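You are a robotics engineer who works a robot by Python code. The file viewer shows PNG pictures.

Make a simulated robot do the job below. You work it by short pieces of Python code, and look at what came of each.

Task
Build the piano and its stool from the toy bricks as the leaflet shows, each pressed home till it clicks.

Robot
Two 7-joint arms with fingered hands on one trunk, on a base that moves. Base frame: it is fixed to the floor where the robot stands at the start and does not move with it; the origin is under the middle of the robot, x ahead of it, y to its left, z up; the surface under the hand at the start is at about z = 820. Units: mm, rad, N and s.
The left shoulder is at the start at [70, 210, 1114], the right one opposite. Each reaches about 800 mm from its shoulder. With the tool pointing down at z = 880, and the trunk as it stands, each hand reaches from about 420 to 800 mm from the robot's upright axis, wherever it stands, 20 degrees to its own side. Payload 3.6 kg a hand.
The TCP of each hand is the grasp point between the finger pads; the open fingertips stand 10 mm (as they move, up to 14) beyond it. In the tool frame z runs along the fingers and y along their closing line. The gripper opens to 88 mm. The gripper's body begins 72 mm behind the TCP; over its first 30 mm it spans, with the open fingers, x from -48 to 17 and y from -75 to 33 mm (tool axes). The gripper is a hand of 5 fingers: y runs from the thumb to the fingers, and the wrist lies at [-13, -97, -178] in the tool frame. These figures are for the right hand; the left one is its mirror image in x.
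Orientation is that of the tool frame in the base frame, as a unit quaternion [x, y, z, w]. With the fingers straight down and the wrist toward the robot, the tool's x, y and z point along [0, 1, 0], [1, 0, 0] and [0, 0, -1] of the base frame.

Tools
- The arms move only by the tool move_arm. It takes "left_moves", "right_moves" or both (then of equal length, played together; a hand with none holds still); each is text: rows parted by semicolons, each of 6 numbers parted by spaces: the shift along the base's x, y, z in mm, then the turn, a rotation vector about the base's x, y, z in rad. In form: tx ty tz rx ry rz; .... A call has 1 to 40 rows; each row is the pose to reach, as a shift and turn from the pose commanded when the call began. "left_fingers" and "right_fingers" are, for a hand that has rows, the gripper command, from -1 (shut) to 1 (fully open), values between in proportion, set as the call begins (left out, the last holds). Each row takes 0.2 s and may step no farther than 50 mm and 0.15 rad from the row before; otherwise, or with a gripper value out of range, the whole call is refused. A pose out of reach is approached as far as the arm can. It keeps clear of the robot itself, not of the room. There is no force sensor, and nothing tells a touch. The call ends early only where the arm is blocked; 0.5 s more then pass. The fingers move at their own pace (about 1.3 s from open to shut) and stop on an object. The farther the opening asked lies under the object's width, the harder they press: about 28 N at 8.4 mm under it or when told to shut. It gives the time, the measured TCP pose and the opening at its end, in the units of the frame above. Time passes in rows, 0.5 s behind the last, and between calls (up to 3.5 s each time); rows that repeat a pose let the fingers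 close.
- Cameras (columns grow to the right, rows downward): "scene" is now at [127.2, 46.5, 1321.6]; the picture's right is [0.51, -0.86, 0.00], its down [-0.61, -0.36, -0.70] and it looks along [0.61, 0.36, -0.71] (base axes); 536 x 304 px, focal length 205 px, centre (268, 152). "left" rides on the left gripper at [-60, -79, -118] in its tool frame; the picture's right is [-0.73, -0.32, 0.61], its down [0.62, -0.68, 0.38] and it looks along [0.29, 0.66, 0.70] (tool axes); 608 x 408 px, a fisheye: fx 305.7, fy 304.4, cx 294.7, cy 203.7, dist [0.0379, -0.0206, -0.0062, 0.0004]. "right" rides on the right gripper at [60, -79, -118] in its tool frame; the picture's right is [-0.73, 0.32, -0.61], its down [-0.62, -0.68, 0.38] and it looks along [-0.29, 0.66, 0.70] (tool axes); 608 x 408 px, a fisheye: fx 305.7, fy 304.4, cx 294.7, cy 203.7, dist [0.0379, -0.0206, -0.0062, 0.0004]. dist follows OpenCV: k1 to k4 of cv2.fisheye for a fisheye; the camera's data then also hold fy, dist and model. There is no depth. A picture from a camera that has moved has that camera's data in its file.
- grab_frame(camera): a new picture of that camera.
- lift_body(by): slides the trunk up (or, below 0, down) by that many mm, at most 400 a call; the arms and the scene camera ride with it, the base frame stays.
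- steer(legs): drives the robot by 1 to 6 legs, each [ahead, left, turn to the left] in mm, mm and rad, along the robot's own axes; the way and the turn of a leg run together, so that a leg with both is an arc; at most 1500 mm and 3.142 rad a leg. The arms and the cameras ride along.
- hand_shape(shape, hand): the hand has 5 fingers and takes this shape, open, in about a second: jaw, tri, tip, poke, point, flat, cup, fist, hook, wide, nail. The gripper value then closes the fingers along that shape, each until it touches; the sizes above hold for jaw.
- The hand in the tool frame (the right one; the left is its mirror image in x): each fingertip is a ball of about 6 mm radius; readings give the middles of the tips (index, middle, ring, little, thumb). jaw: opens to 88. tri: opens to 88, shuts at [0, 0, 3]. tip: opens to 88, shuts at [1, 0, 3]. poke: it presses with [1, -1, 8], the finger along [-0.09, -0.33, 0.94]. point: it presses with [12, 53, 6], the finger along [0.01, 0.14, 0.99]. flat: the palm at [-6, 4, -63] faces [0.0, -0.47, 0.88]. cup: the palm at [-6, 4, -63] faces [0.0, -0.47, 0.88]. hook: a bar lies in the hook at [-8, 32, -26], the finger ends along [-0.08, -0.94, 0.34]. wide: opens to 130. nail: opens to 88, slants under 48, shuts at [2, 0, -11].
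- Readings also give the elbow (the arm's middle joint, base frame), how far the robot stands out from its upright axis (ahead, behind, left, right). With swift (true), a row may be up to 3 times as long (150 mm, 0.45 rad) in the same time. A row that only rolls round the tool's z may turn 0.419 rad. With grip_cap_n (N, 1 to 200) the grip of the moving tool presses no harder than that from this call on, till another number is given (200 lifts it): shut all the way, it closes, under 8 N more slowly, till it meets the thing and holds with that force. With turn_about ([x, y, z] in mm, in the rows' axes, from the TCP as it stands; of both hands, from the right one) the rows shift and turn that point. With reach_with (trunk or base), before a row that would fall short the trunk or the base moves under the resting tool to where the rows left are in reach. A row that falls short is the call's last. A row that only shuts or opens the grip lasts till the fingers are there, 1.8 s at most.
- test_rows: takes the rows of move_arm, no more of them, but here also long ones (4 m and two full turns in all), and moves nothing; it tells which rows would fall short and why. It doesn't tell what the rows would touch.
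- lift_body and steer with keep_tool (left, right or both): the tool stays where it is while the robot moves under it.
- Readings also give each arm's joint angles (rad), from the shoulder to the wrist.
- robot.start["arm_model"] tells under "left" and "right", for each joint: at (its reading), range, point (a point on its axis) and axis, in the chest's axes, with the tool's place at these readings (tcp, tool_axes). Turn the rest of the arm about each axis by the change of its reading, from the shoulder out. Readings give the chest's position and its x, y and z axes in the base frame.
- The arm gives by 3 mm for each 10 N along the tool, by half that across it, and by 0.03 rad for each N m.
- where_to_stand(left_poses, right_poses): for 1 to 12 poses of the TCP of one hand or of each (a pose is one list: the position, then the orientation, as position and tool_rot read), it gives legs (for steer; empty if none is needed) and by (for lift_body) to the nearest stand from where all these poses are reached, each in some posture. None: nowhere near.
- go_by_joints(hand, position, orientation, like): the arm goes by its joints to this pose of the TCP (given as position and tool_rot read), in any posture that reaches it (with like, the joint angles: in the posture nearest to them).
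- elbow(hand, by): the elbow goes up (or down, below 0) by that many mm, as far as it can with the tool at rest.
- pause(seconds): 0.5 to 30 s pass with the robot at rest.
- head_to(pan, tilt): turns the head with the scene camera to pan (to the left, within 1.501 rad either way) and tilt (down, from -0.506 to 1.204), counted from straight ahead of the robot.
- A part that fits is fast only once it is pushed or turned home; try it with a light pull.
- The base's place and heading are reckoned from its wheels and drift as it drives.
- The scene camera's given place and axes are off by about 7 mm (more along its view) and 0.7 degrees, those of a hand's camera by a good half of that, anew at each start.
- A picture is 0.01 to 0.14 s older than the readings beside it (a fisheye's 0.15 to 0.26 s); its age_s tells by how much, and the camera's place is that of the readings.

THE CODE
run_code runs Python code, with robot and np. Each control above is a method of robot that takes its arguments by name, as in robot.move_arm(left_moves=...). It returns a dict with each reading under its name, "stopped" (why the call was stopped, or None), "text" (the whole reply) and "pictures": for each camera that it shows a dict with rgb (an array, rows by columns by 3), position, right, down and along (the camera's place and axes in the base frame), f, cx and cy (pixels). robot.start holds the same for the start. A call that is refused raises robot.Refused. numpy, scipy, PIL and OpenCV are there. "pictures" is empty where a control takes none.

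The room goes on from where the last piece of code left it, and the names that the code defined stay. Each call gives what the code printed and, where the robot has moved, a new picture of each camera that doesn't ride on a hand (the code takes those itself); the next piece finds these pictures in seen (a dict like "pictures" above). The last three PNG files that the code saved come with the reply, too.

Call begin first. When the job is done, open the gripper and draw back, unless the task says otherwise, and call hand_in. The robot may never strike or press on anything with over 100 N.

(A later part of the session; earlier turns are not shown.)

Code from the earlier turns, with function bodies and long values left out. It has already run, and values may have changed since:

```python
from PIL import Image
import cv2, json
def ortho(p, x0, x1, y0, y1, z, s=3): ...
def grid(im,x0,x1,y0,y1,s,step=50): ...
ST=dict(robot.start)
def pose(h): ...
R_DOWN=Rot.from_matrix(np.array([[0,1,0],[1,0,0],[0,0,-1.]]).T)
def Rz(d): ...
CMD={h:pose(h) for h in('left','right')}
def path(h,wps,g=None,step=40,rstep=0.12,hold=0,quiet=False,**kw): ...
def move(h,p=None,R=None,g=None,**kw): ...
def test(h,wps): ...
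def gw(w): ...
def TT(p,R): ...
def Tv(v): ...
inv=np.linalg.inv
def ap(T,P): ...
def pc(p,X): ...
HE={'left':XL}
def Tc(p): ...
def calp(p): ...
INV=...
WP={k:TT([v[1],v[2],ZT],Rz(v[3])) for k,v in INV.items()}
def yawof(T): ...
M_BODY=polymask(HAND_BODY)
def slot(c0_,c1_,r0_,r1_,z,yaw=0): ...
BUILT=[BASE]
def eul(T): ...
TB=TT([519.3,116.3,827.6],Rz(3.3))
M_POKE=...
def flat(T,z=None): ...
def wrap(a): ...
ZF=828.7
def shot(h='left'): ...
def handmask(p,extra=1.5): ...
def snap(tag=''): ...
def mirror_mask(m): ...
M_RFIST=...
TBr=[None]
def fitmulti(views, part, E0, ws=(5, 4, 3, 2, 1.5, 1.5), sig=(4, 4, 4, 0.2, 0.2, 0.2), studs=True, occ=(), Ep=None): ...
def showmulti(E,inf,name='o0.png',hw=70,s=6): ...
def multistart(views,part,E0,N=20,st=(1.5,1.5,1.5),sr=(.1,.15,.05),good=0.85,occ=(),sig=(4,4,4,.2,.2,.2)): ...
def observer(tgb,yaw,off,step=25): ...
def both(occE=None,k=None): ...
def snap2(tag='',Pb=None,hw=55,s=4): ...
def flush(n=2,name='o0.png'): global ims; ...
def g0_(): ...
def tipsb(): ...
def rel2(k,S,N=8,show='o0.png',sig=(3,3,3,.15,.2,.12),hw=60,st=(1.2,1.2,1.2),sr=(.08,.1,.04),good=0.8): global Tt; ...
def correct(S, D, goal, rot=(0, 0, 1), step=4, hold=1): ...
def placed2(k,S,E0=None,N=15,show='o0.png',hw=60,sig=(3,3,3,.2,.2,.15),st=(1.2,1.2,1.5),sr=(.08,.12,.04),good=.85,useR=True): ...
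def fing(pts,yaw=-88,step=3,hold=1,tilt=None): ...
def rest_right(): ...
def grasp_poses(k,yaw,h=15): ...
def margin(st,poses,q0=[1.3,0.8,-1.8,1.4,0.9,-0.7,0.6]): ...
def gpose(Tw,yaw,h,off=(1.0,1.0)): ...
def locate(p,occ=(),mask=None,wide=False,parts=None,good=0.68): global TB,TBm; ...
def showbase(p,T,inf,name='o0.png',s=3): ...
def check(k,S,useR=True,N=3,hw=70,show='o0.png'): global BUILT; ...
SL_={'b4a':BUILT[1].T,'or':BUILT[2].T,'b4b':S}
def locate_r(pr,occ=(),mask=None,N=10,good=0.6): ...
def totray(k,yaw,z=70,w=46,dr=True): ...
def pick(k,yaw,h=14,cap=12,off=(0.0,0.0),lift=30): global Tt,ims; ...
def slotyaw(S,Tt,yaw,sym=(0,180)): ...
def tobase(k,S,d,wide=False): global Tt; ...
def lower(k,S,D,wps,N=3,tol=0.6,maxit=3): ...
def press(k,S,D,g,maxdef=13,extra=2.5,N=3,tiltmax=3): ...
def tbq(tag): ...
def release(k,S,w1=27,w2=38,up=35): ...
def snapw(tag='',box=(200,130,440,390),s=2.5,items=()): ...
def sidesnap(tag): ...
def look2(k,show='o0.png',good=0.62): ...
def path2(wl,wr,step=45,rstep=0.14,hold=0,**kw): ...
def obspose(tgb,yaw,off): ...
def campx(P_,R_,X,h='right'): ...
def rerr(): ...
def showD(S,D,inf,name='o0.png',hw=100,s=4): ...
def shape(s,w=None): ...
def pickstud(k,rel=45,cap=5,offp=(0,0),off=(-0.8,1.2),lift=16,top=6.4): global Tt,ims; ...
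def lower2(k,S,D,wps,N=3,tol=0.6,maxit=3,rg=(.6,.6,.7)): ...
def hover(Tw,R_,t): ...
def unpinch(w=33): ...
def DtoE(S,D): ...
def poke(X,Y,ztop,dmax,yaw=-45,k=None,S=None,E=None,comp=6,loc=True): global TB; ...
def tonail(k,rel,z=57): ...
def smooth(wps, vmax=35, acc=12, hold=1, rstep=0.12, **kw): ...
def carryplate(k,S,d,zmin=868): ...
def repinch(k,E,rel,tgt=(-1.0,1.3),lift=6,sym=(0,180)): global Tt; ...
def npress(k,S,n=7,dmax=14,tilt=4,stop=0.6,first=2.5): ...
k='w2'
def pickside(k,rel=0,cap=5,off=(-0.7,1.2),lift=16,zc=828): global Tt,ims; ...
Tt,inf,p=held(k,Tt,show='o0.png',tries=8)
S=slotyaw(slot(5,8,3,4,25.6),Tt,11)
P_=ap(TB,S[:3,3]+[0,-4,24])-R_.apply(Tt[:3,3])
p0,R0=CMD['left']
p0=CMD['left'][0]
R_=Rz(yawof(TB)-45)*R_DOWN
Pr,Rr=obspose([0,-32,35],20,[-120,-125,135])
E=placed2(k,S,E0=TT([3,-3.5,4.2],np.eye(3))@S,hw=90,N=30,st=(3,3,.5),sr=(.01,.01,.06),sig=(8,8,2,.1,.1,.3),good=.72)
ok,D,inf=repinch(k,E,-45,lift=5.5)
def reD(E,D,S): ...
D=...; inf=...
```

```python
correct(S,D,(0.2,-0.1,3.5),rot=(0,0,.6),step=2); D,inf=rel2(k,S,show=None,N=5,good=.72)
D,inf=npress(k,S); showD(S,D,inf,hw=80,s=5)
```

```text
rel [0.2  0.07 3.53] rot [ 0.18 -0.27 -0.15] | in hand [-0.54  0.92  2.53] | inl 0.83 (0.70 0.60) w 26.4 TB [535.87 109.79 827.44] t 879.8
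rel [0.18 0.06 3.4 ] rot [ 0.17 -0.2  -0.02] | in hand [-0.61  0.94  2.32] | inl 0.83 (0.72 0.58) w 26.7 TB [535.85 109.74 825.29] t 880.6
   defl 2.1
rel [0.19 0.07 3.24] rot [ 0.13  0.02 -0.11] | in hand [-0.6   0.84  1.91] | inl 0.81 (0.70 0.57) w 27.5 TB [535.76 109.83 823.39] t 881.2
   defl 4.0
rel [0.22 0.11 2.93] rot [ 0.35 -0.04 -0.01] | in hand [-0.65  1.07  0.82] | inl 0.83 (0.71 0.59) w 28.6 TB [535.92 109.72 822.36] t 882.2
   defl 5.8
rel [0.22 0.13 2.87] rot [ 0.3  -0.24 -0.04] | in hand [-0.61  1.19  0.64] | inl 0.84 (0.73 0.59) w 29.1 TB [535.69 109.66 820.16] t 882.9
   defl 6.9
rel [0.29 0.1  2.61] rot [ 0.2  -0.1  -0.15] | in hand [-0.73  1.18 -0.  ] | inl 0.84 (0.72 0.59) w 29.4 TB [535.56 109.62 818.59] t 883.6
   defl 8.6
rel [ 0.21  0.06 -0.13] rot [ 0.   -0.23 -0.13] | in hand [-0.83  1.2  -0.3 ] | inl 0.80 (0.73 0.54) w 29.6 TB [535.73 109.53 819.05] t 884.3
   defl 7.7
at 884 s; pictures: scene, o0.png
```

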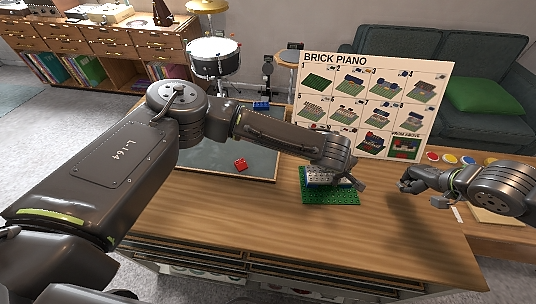

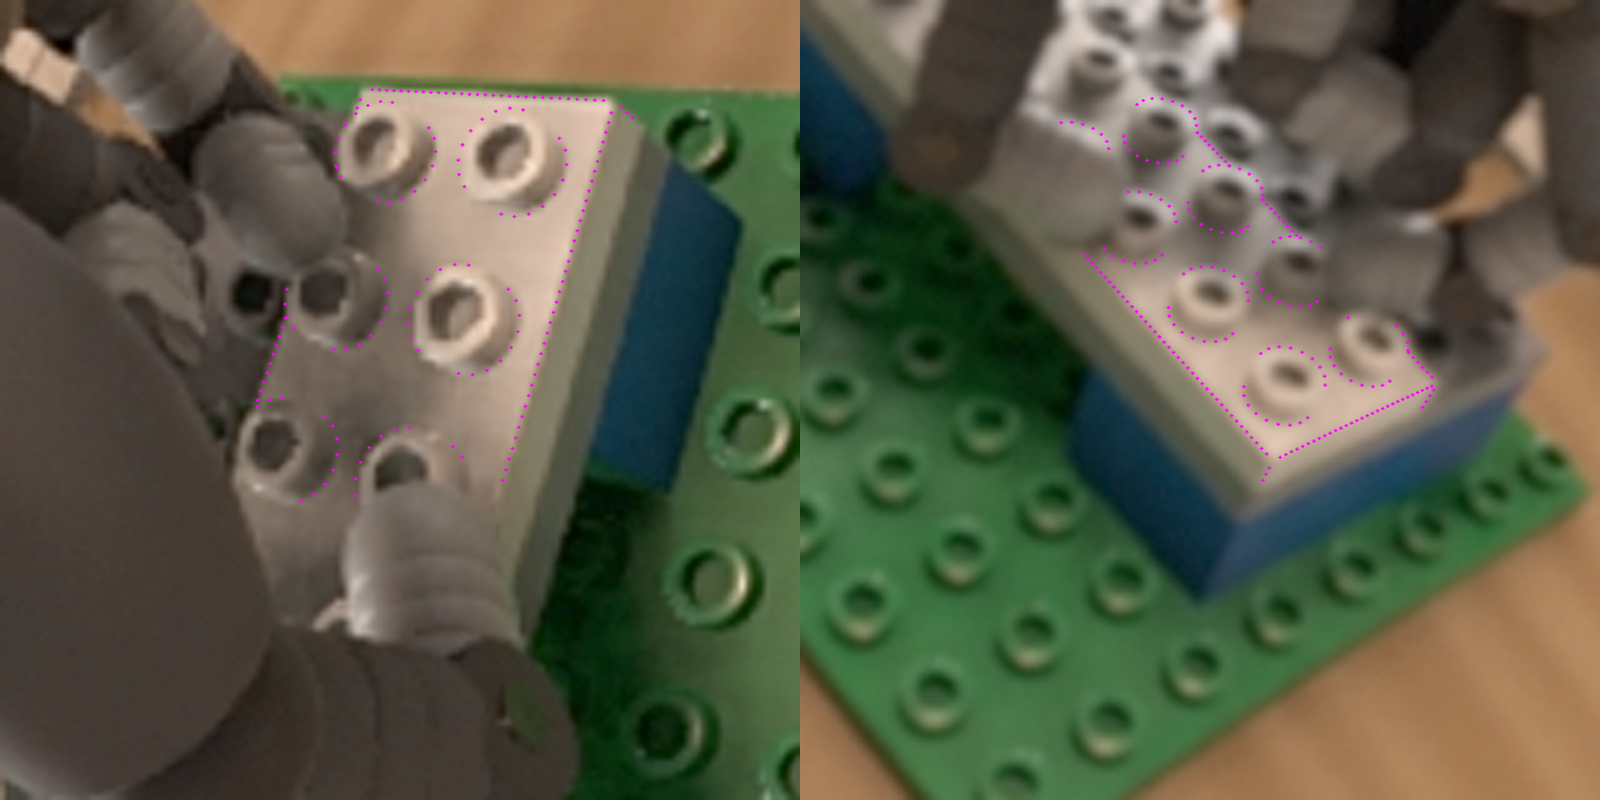

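```python
move('left',CMD['left'][0]-[0,0,3],step=1.3,hold=2,quiet=True)
unpinch(31); BUILT.append(INV[k][0].at(S)); SL_[k]=S
check(k,S,hw=90,show='o1.png')
k='t1'; move('left',CMD['left'][0]+[0,0,30],g=gw(27),step=20,quiet=True); Tw=tonail(k,0,z=50)
```

```text
placed w2 [ 0.41  0.09 -0.36] rot [-0.22 -0.25 -0.16] inl 0.89 (0.76, 0.6) TB [535.03 109.56 829.96] 11.7
t1 [696.75 646.21 826.61] rot [-0.05  0.13 54.12] 0.87
at 896 s; pictures: scene, o1.png, o0.png
```

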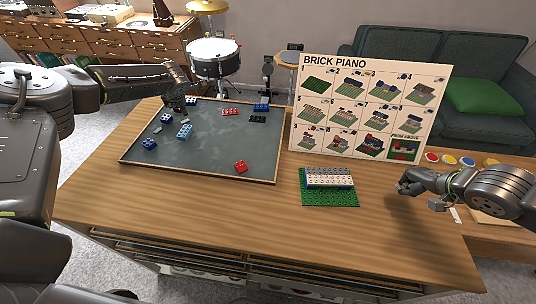

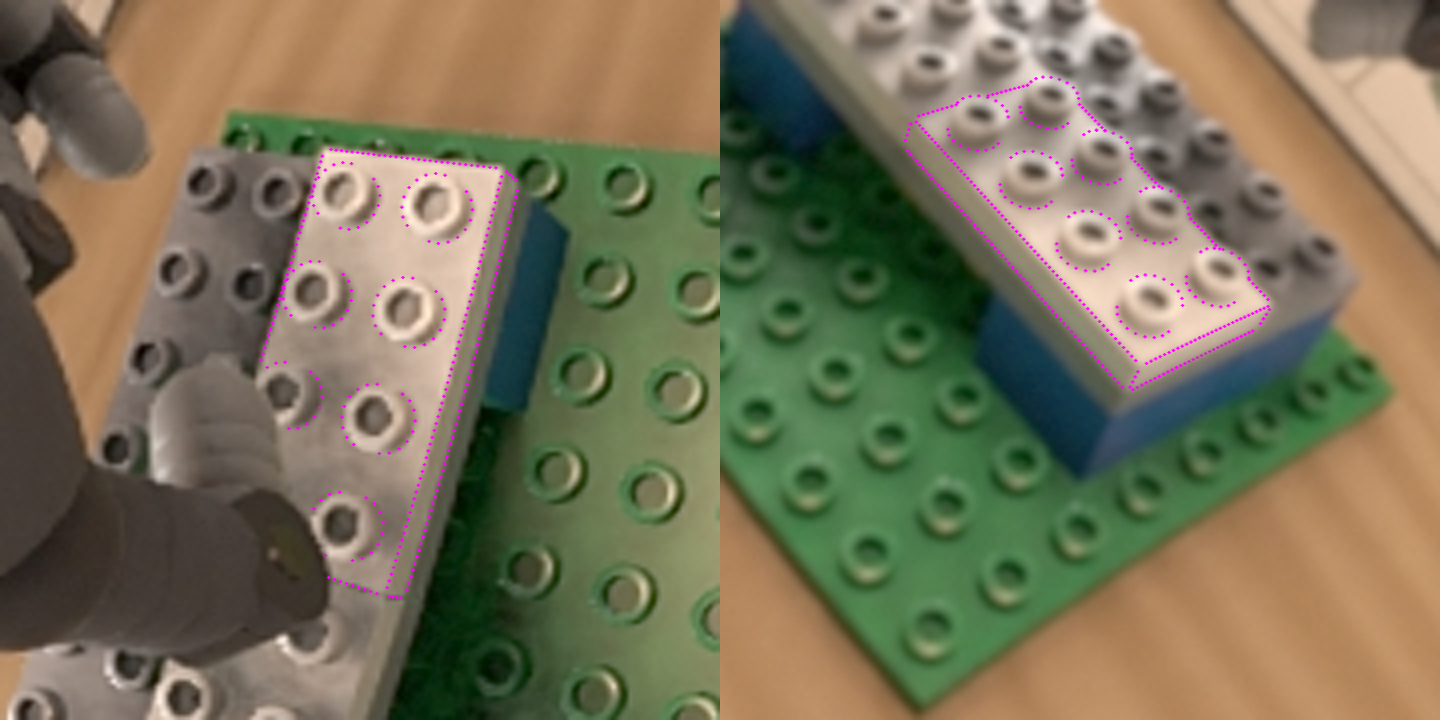

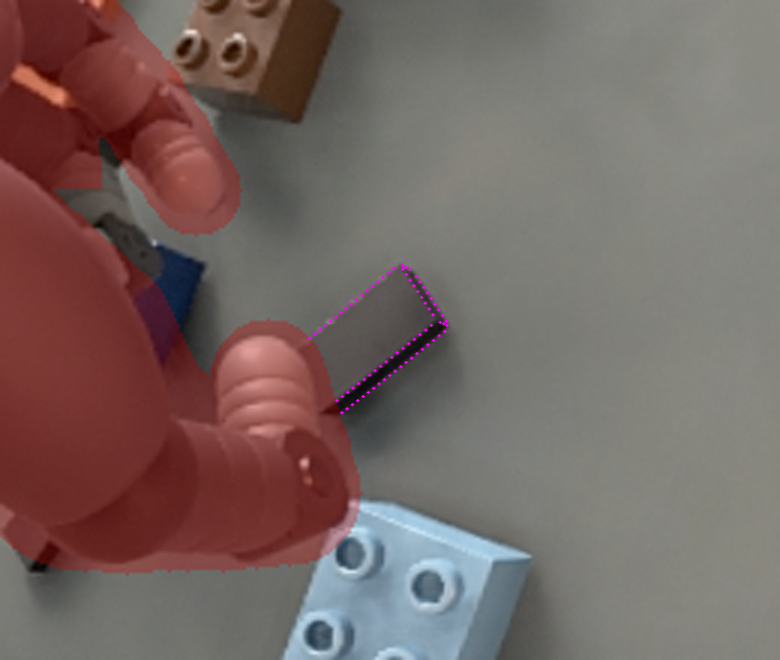

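```python
move('left',CMD['left'][0]+[0,0,40],step=20,quiet=True); shape('tri',78)
k='lb'; totray(k,yawof(WP[k])-90,w=78,dr=False)
```

```text
lb [636.73 611.28 827.17] rot [-0.1  -0.15 91.77] 336 0.85 0.21 [0.18 0.29 0.49]
at 902 s; pictures: scene, o0.png
```

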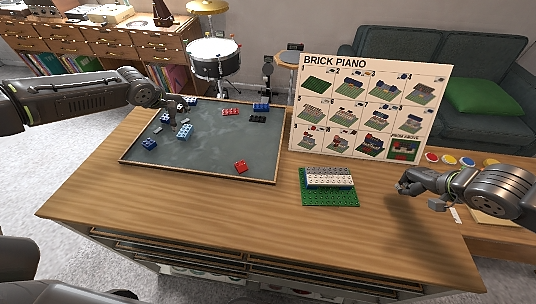

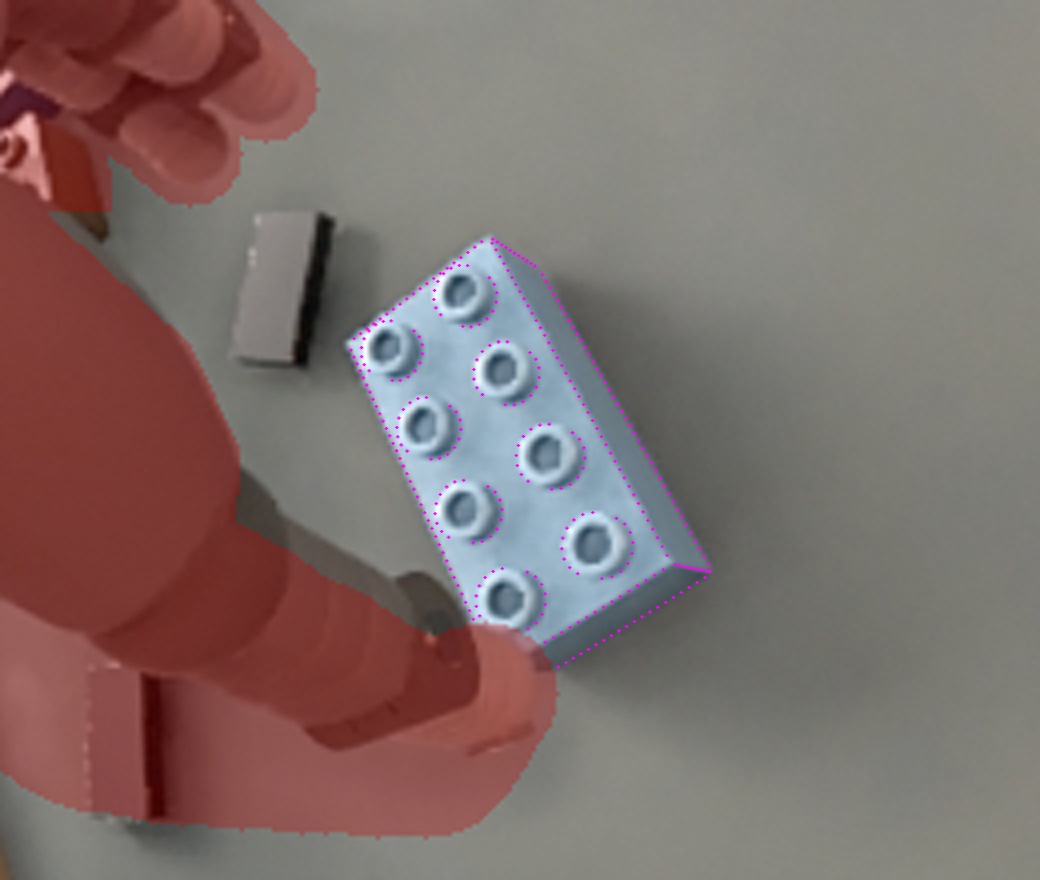

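```python
pick(k,yawof(WP[k])-90,h=15,cap=10)
def putdown(k,xy,yaw,w):
    global Tt
    R_=Rz(yaw)*R_DOWN; P_=np.array([xy[0],xy[1],ZF-0.7])-R_.apply(Tt[:3,3])
    t=test('left',[(P_+[0,0,30],R_),(P_,R_)]).split('\n')[0]
    if 'every' not in t: print(t); return
    path('left',[(P_+[0,0,35],R_,35),(P_+[0,0,8],R_,10),(P_+[0,0,1.5],R_,3)],hold=1,quiet=True)
    WP[k]=flat(TT(P_,R_)@Tt,828)
    move('left',g=gw(w),hold=3,quiet=True); path('left',[(P_+[0,0,25],R_,6),(P_+[0,0,55],R_,15)],hold=1,quiet=True)
    look2(k,show='o1.png')
if Tt[2,3]<22: putdown(k,(680,450),-50,78)
```

```text
lb [637.47 612.58 827.74] rot [-0.23 -0.23 91.67] 327 0.84 0.2 [0.17 0.27 0.37]
lb [636.46 611.84 827.29] rot [-0.17 -0.2  91.55] 286 0.82 0.22 [0.15 0.25 0.33]
in tool [-0.7  -1.03 15.71]
open 904.6 76.4 [[-7.0, 45.4, 3.0], [8.3, 44.8, 2.1], [-0.4, -45.9, 1.6]] z 841.9
shut 906.5 57.5 [[-6.9, 35.2, 3.3], [8.1, 35.9, 2.8], [0.3, -36.0, 2.0]] z 841.8
lift 907.8 57.5 [[-6.9, 35.2, 3.3], [8.1, 35.9, 2.8], [0.3, -36.0, 2.0]] z 872.3
held [-1.29  1.35 14.2 ] rot [-179.98    0.95    0.86] 248 0.71 0.22 [0.17 0.34 0.39 0.45 0.38 0.2 ] 57.5
code18:101: RuntimeWarning: invalid value encountered in scalar divide
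  info=dict(n=len(P),inl=float((wt*(np.abs(r)<0.6)).sum()/max(1,len(P))),rms=float(np.sqrt((W*r*r).sum()/W.sum())),sd=np.sqrt(np.diag(inv(A+1e-9*np.eye(6))))*[1,1,1,57.3,57.3,57.3],P=P,r=r,wt=wt,K=K,n2=n,e=e,A=A0)
lb [725.03 449.91 828.17] rot [ 0.01  0.03 73.  ] 0.09
at 915 s; pictures: scene, o0.png, o1.png
```

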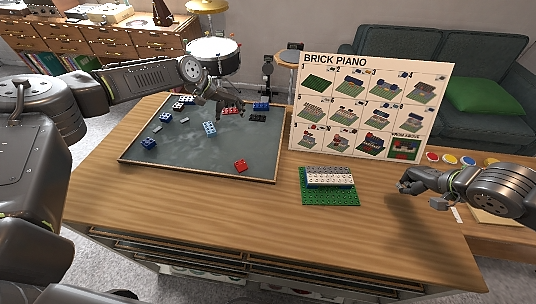

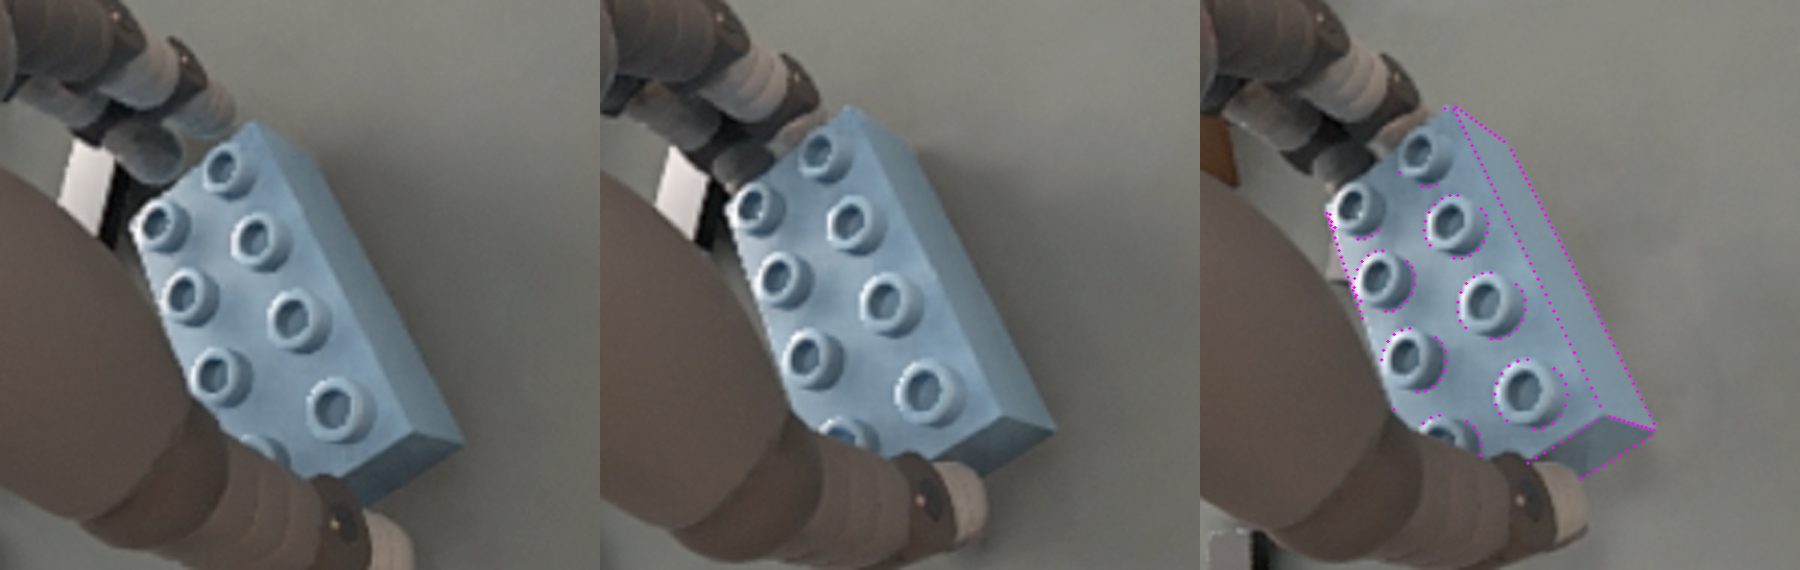

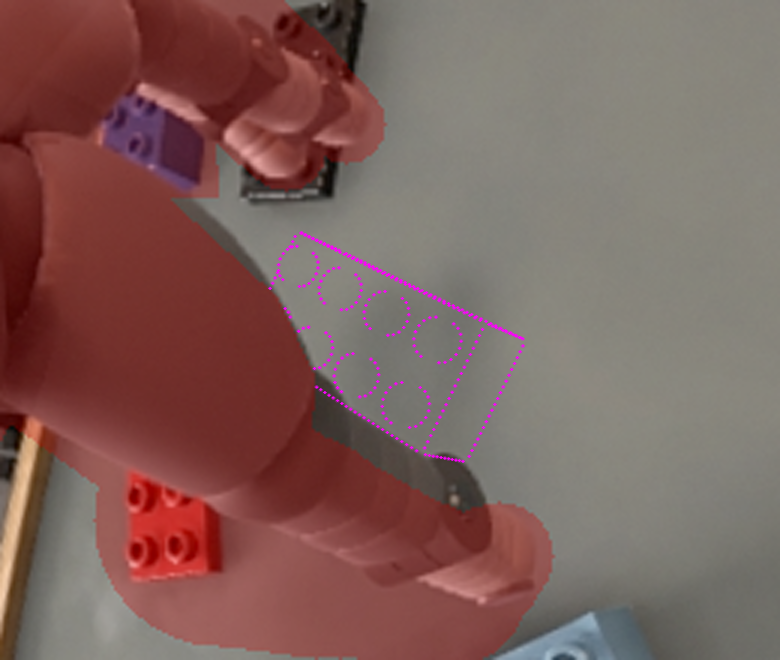

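```python
move('left',[640,520,925],Rz(10)*R_DOWN,g=gw(46),hold=2,quiet=True)
p=shot(); pc_=calp(p)
im=ortho(pc_,540,780,420,740,847,s=3); Image.fromarray(grid(im,540,780,420,740,3)).save('o0.png')
```

```text
at 917 s; pictures: scene, o0.png
```

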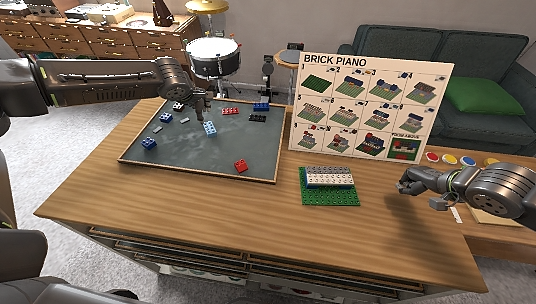

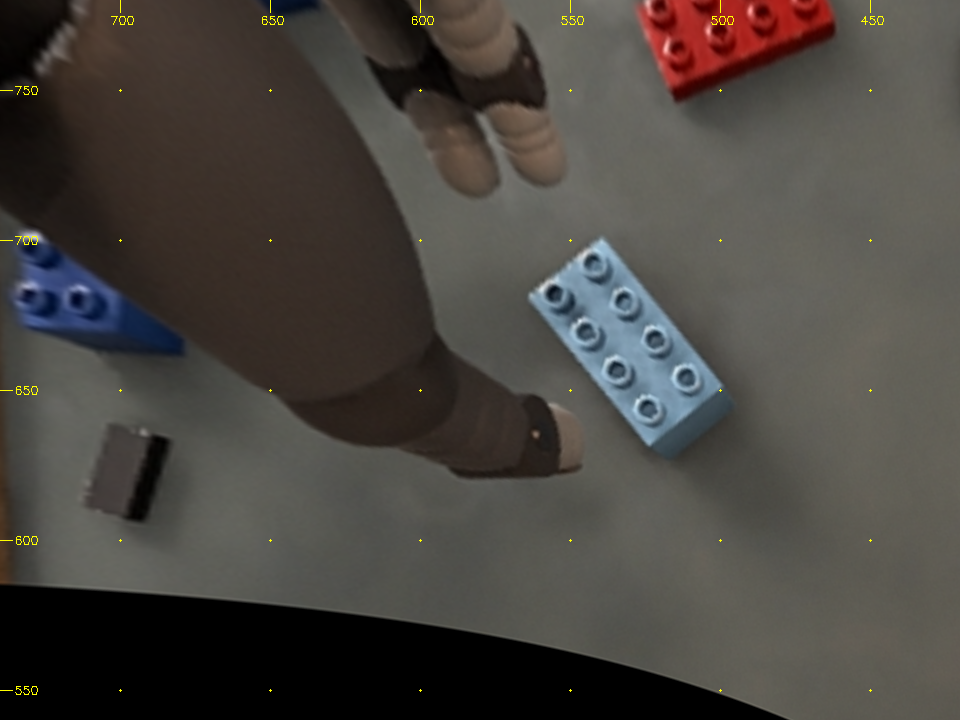

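```python
WP['lb']=TT([666,532,828],Rz(-52)); look2('lb',show=None)
Pr,Rr=obspose([8,32,40],35,[-70,-170,135]); print(Pr,campx(Pr,Rr,ap(TB,[8,32,38]))); move('right',Pr,Rr,step=25,hold=1,quiet=True)
shape('nail',26); k='t1'; Tw=tonail(k,0,z=50)
ok=pickside(k); print(ok)
```

```text
lb [666.1  531.52 827.75] rot [  0.21   0.07 -50.92] 0.89
[565.78 -31.27 886.92] [137.97  33.86]
t1 [696.39 647.09 826.51] rot [-0.06  0.26 54.14] 0.86
t1 [696.56 645.65 826.32] rot [-0.04  0.38 54.65] 66 0.79 0.25 [0.38 0.25 0.66]
t1 [697.54 646.52 826.58] rot [ 0.03  0.33 54.5 ] 66 0.92 0.2 [0.41 0.26 0.61]
in tool [-1.    2.47 10.42]
824.2 -0.1; 823.0 -0.8; 821.8 0.3; 820.6 1.3; 819.4 2.5; held [ 1.28  2.16 -2.53] rot [-179.81   -0.78   90.8 ] 68 0.74 0.21 [1.29 0.7  1.76 0.98 0.99 1.  ] 26.7
down 930.8 w 26.7 [[-0.9, 19.4, -11.5], [8.1, -2.5, -39.2], [-0.7, -19.9, -11.7]] z 821.9 cmd 819.4
shut 931.9 w 14.2 [[-1.8, 11.2, -11.3], [8.1, -2.5, -39.2], [-2.3, -13.8, -11.6]] z 822.2 cmd 819.4
lift 932.8 w 11.8 [[-1.8, 11.2, -11.3], [6.1, -2.7, -45.5], [-2.4, -13.9, -11.9]] z 836.0 cmd 835.4
held [ 0.03  1.35 -3.5 ] rot [-178.08   -0.24   88.94] 46 0.74 0.14 [1.68 0.72 2.25 2.11 2.1  1.43] 11.8
True
at 933 s; pictures: scene, o0.png
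```

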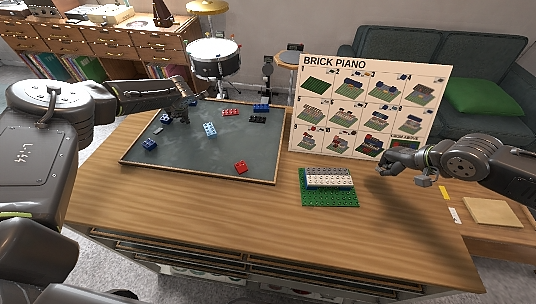

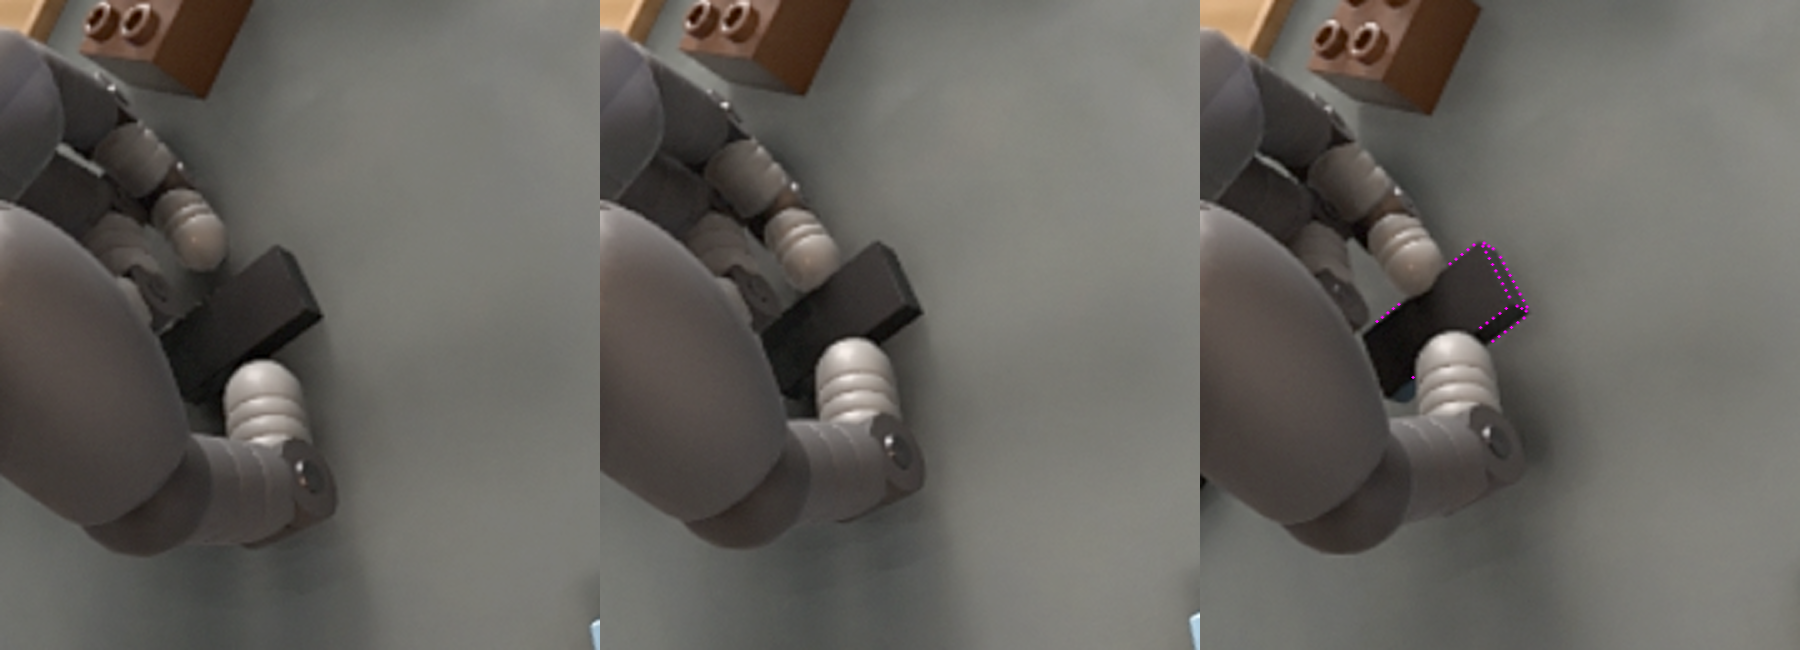

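```python
def carrytile(k,S,d):
    R_=Rz(yawof(TB))*R_DOWN; P_=ap(TB,S[:3,3]+d)-R_.apply(Tt[:3,3]); p0,R0=CMD['left']
    t=test('left',[(P_,R_),(P_-[0,0,30],R_)]).split('\n')[0]
    if 'every' not in t: print(t); return
    zt=max(P_[2]+2,870)
    smooth([([p0[0],p0[1],866],R0),([585,400,868],R_),([550,250,zt],R_),([P_[0],P_[1],zt],R_),(P_,R_)]); print(ST['left_grip_width'],ST['clock'])
S=slotyaw(slot(2,3,4,4,32),Tt,11)
carrytile(k,S,[0,0,15])
if ST['left_grip_width']>5:
    Tb,infb=locate(shot(),occ=[INV[k][0].at(inv(HE['left'])@Tt)],wide=True)
    D,inf=rel2(k,S,show=None,N=14,st=(1,1,1),sr=(.1,.1,.04),good=.78)
    showD(S,D,inf,hw=55,s=7)
```

```text
11.4 937.9
rel [-0.91 -1.01 16.83] rot [ 7.32 -9.87 -3.22] | in hand [-0.06  0.96 -2.94] | inl 0.55 (0.74 0.57) w 11.4 TB [535.39 110.55 827.58] t 937.9
at 938 s; pictures: scene, o0.png
```

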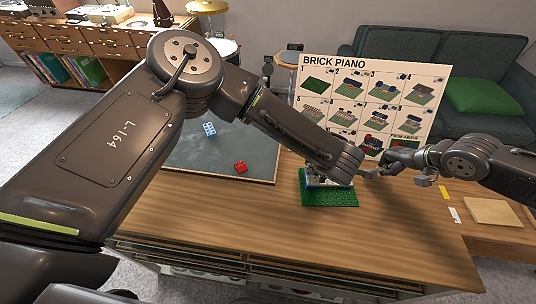

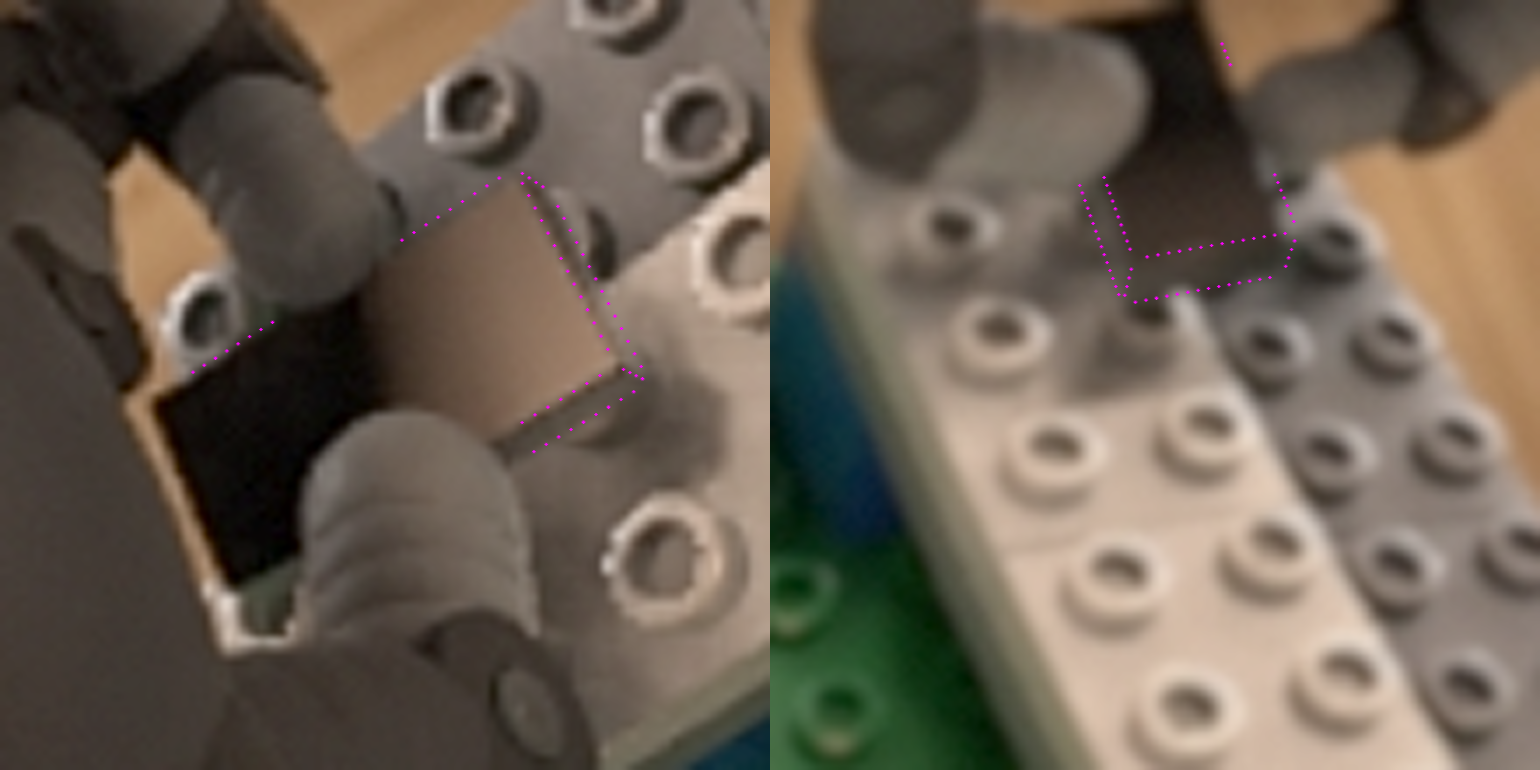

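```python
kw=dict(show=None,N=10,st=(.8,.8,.8),sr=(.06,.08,.03),good=.72)
correct(S,D,(0,0,10),rot=(.85,.85,1),step=5); D,inf=rel2(k,S,**kw)
correct(S,D,(0.1,0,6.5),rot=(.7,.7,.7),step=3); D,inf=rel2(k,S,**kw)
showD(S,D,inf,hw=55,s=7)
```

```text
rel [ 0.18  0.84 11.48] rot [ 5.75 -3.89 -0.01] | in hand [-0.16  0.55 -3.15] | inl 0.54 (0.72 0.55) w 11.4 TB [534.81 109.21 826.63] t 938.8
rel [-0.86  0.82  7.32] rot [ 1.69 -1.62  0.87] | in hand [-0.11  0.37 -3.39] | inl 0.56 (0.67 0.57) w 10.8 TB [535.59 108.2  826.48] t 939.5
at 940 s; pictures: scene, o0.png
```

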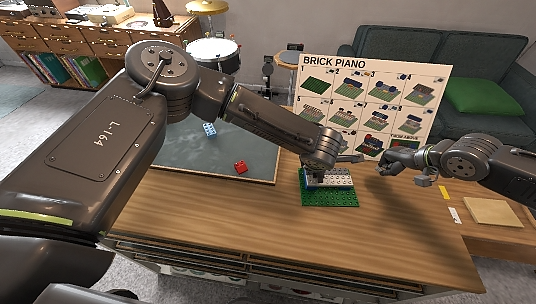

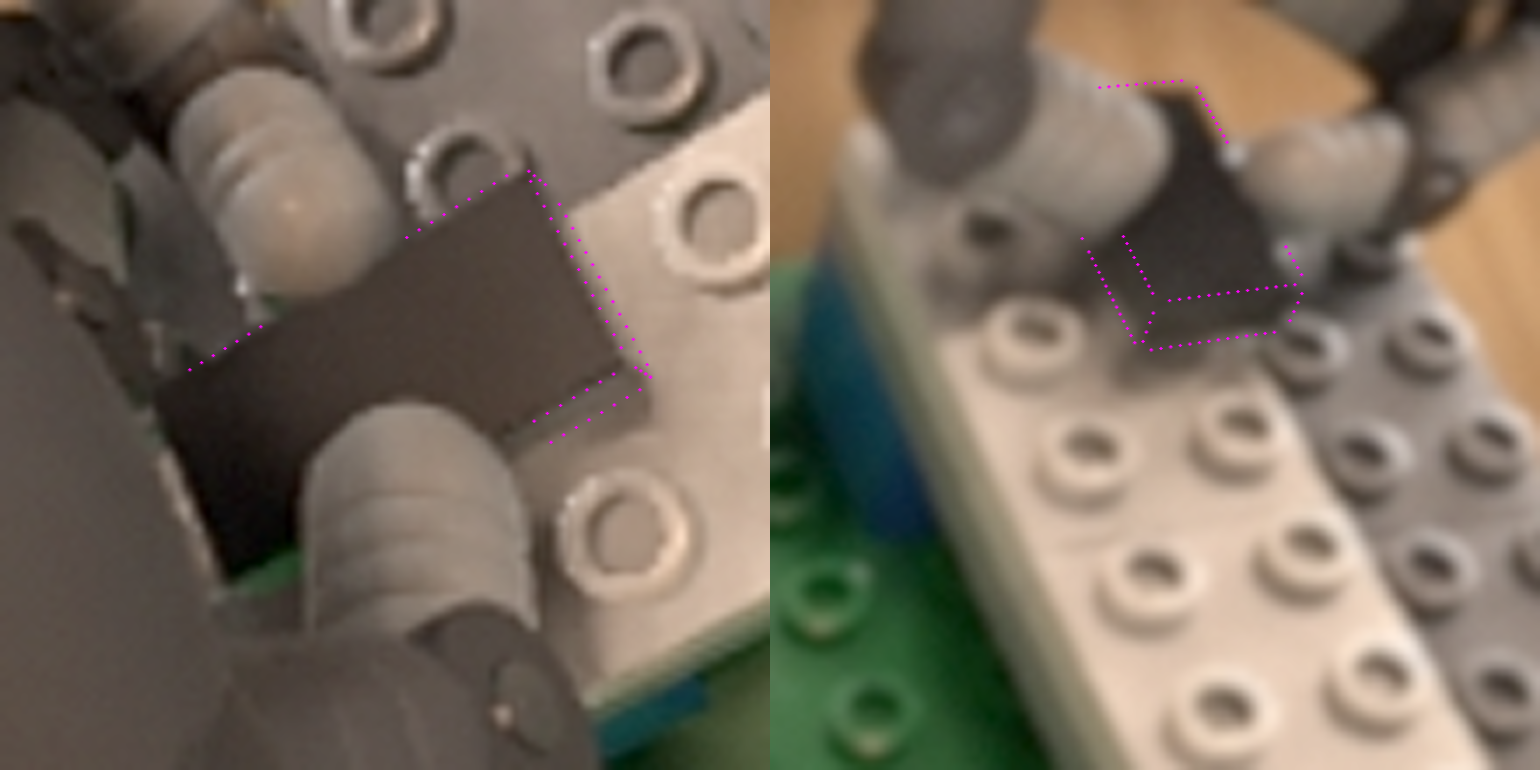

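```python
for i in range(3):
    correct(S,D,(0.15,0,5.3),rot=(.5,.5,.6),step=2); D,inf=rel2(k,S,**kw)
    if np.abs(D[:2,3]-[.15,0]).max()<0.5: break
for i in range(2):
    move('left',CMD['left'][0]-[0,0,2.2],step=1.2,hold=1,quiet=True); D,inf=rel2(k,S,**kw); print('  defl',pose('left')[0][2]-CMD['left'][0][2])
showD(S,D,inf,hw=55,s=7)
```

```text
rel [0.54 0.07 2.92] rot [  7.24 -11.99  -1.06] | in hand [ 0.76  1.9  -1.41] | inl 0.59 (0.64 0.56) w 10.1 TB [536.   109.25 826.04] t 940.3
rel [3.09 0.13 1.25] rot [  5.75 -23.3    1.18] | in hand [ 0.79  4.16 -1.14] | inl 0.60 (0.64 0.57) w 10.6 TB [535.72 109.31 824.64] t 941.0
  defl 0.9284614227518659
rel [ 3.56  0.78 -0.1 ] rot [ 10.54 -23.6    1.6 ] | in hand [ 1.4   4.54 -1.08] | inl 0.66 (0.63 0.58) w 11.3 TB [535.59 109.26 823.51] t 941.7
  defl 3.728461422751934
at 942 s; pictures: scene, o0.png
```

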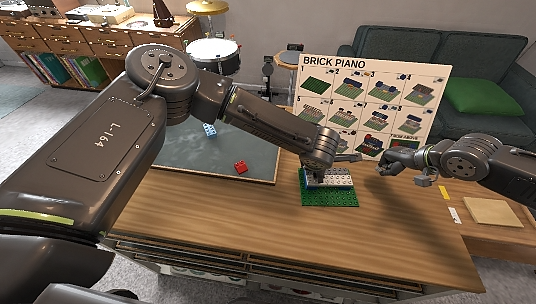

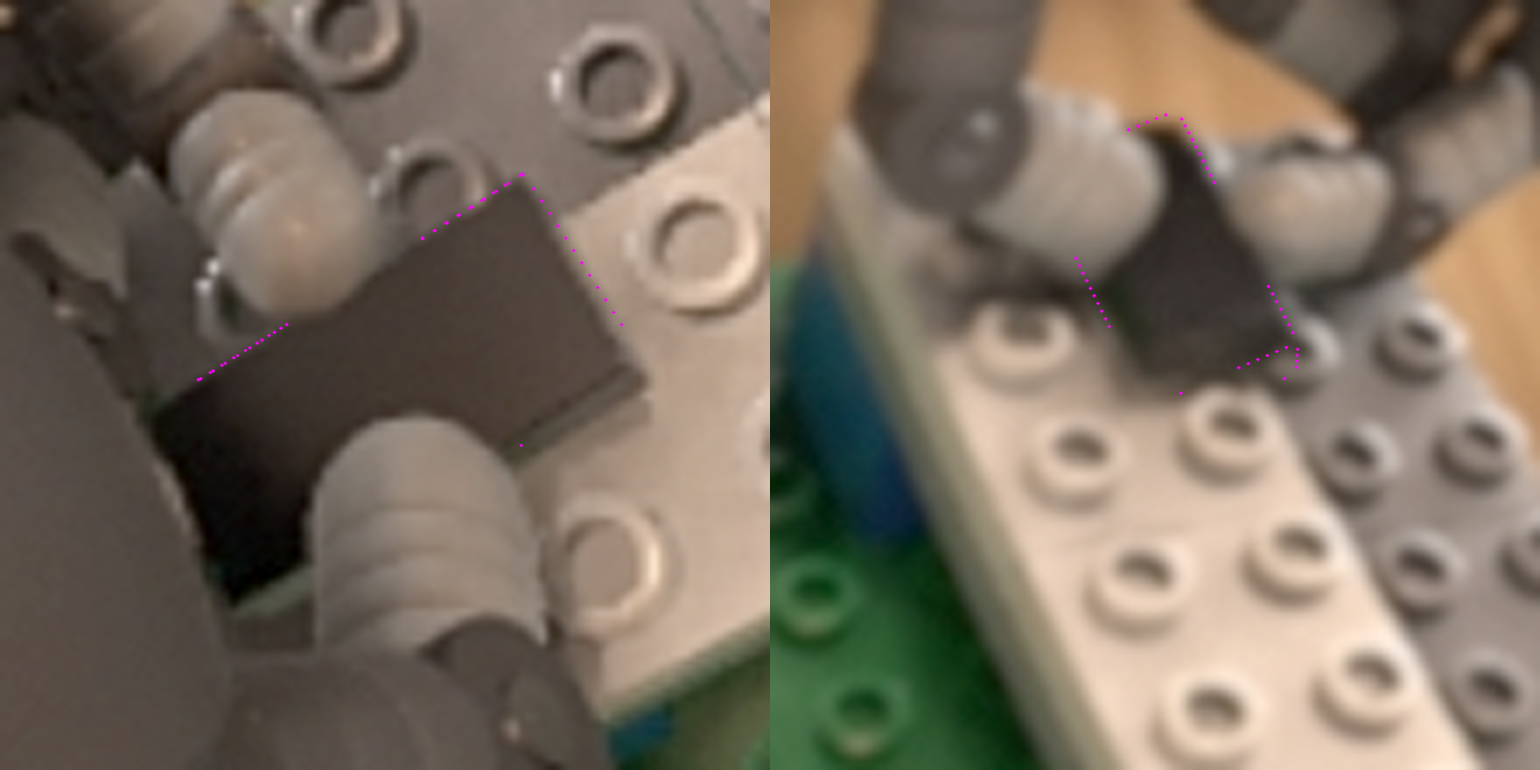

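```python
def tipmask(p,extra=0.3):
    # only the fingers proper, plus the body mask shrunk
    m=handmask(p,extra); body=cv2.erode(M_BODY,np.ones((9,9),np.uint8)); m2=m.copy(); m2[(M_BODY>0)&(body==0)]=0
    keep=M_BODY.copy(); M_BODY[:]=0
    try: f=handmask(p,extra)
    finally: M_BODY[:]=keep
    return np.maximum(m2,f)
def rmask(p,pr,Tb,Tbr,extra=0.5):
    mr=M_RFIST.copy(); Tl=Tbr@inv(Tb)@inv(HE['left']); tips=p['tips']; nail=p['shape']=='nail' and tips[0][2]<-5
    def caps(a,b,ra,rb):
        for t in np.linspace(0,1,10):
            c=ap(Tl,a+(b-a)*t+[0.5,1.2,0]); u=pc(pr,c); cv2.circle(mr,(int(round(u[0])),int(round(u[1]))),int(round((ra+(rb-ra)*t+extra)/np.linalg.norm(c)*308)),1,-1)
    for i in(0,1,4):
        t=tips[i]; sg=1 if i<4 else -1
        if t[2]<-25: continue
        j1=t+(np.array([0,17*sg,-7]) if nail else np.array([0,7*sg,-15])); j2=j1+[0,5*sg,-22]
        caps(t,j1,6,7); caps(j1,j2,7,9)
    return mr
def relT(k,S,starts=None,N=10,st=(.8,.8,.8),sr=(.06,.1,.03),sig=(3,3,3,.15,.25,.12),good=.8,ver=False):
    global Tt
    p=shot(); pr=shot('right'); part=INV[k][0]
    Tb,infb=locate(p,occ=[part.at(inv(HE['left'])@Tt)]); E0=inv(Tb)@inv(HE['left'])@Tt
    Tbr,infr=locate_r(pr,occ=[part.at(inv(Tc(pr))@TBr[0]@TB@E0)])
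    V=[(p,Tb,tipmask(p),1)]+([(pr,Tbr,rmask(p,pr,Tb,Tbr),0.6)] if infr['inl']>0.4 else [])
    best=None
    for E1 in [E0]+list(starts or []):
        E,inf=multistart(V,part,E1,N=N,sig=sig,st=st,sr=sr,good=good,occ=[])
        if ver: Dd=TT([0,0,0],S[:3,:3])@inv(S)@E@TT([0,0,0],S[:3,:3].T); print('  ',Dd[:3,3],eul(Dd),round(inf['inl'],2))
        if best is None or inf['inl']>best[1]['inl']: best=(E,inf)
    E,inf=best; Tt=HE['left']@Tb@E; Db=TT([0,0,0],S[:3,:3])@inv(S)@E@TT([0,0,0],S[:3,:3].T)
    print('relT',Db[:3,3],'rot',eul(Db),'| in hand',Tt[:3,3],'| inl %.2f (%.2f %.2f) w %.1f'%(inf['inl'],infb['inl'],infr['inl'],ST['left_grip_width']),'t',ST['clock'])
    return Db,inf
D,inf=relT(k,S,starts=[S@Tv([0,0,3,0,0,0]),S@Tv([0,0,1,0,0,0])],ver=True); showD(S,D,inf,hw=55,s=7)
```

```text
[ 3.73  1.24 -0.52] [ 14.93 -23.38   1.87] 0.58
   [1.34 0.15 1.94] [  7.62 -15.77   0.12] 0.6
   [1.37 0.17 1.84] [  7.63 -15.71   0.12] 0.6
relT [1.37 0.17 1.84] rot [  7.63 -15.71   0.12] | in hand [ 0.57  2.   -2.4 ] | inl 0.60 (0.63 0.56) w 11.3 t 941.7
at 942 s; pictures: o0.png
```

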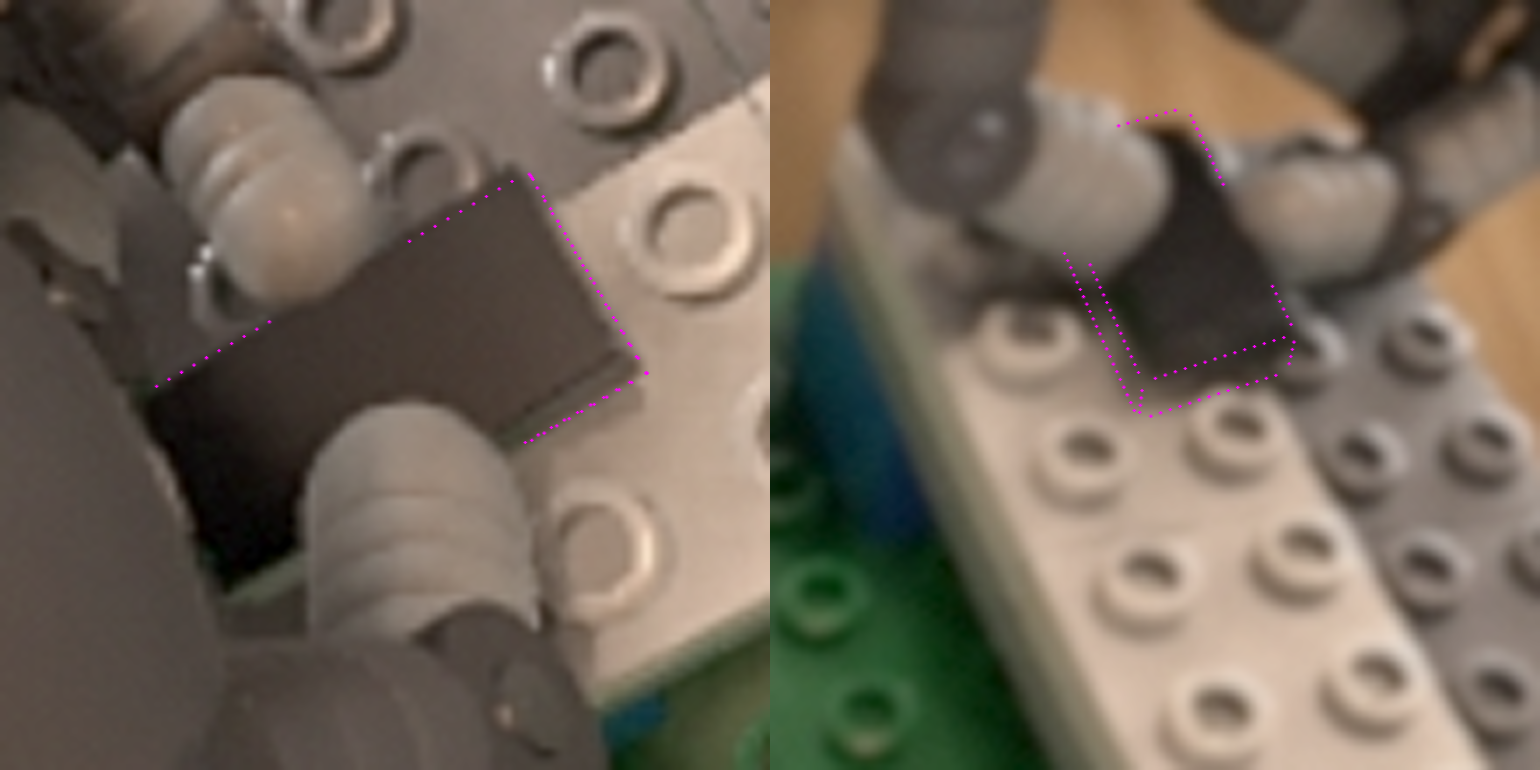

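```python
ims=[]
move('left',CMD['left'][0]+[0,0,2.5],step=1.3,hold=1,quiet=True); snap2('unl',hw=50)
move('left',g=gw(19),hold=3,quiet=True); snap2('19',hw=50)
move('left',g=gw(25),hold=2,quiet=True); snap2('25',hw=50)
p0=CMD['left'][0]; path('left',[(p0+[0,0,10],None,2.5),(p0+[0,0,25],None,8)],hold=1,quiet=True); snap2('up',hw=50); flush(2,'o1.png')
move('left',ap(TB,[10,42,62]),Rz(yawof(TB)-25)*R_DOWN,g=gw(40),step=10,hold=2,quiet=True)
def placedT(k,S,starts,N=8,hw=55,show='o0.png',st=(1.2,1.2,1),sr=(.05,.08,.05),sig=(4,4,3,.15,.25,.2),good=.85):
    V,q_=both(starts[0],k); p,Tb,_,_=V[0]; pr,Tbr,_,_=V[1]
    V=[(p,Tb,tipmask(p,1) if p['shape']!='poke' else M_POKE,1)]+([(pr,Tbr,rmask(p,pr,Tb,Tbr),0.6)] if q_[1]>0.4 else [])
    best=None
    for E1 in starts:
        E,inf=multistart(V,INV[k][0],E1,N=N,sig=sig,st=st,sr=sr,good=good,occ=[])
        if best is None or inf['inl']>best[1]['inl']: best=(E,inf)
    E,inf=best; Dd=TT([0,0,0],S[:3,:3])@inv(S)@E@TT([0,0,0],S[:3,:3].T)
    print('placed',k,Dd[:3,3],'rot',eul(Dd),'inl %.2f'%inf['inl'],q_,'TB',TB[:3,3],round(yawof(TB),1))
    if show: showmulti(E,inf,show,hw=hw,s=int(400/hw))
    return E
E=placedT(k,S,[S@Tv([0,0,3,0,0,0]),S])
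```

```text
unl 942.4 w 10.8 [[-3.4, 9.9, -11.4], [7.1, -1.8, -46.8], [-3.3, -14.0, -12.9]] z 859.4
19 944.2 w 18.8 [[-2.9, 16.4, -9.6], [6.9, -2.1, -40.4], [-1.5, -15.7, -10.4]] z 856.6
25 945.2 w 24.4 [[-2.2, 18.9, -10.1], [6.9, -2.2, -39.3], [-2.5, -19.5, -11.1]] z 856.5
up 947.0 w 24.4 [[-2.2, 18.9, -10.1], [6.9, -2.2, -39.3], [-2.5, -19.5, -11.1]] z 881.1
placed t1 [ 0.67 -1.07  3.68] rot [-0.75  2.67 -0.93] inl 0.66 (0.73, 0.61) TB [536.11 109.64 827.81] 10.6
at 949 s; pictures: scene, o1.png, o0.png
```

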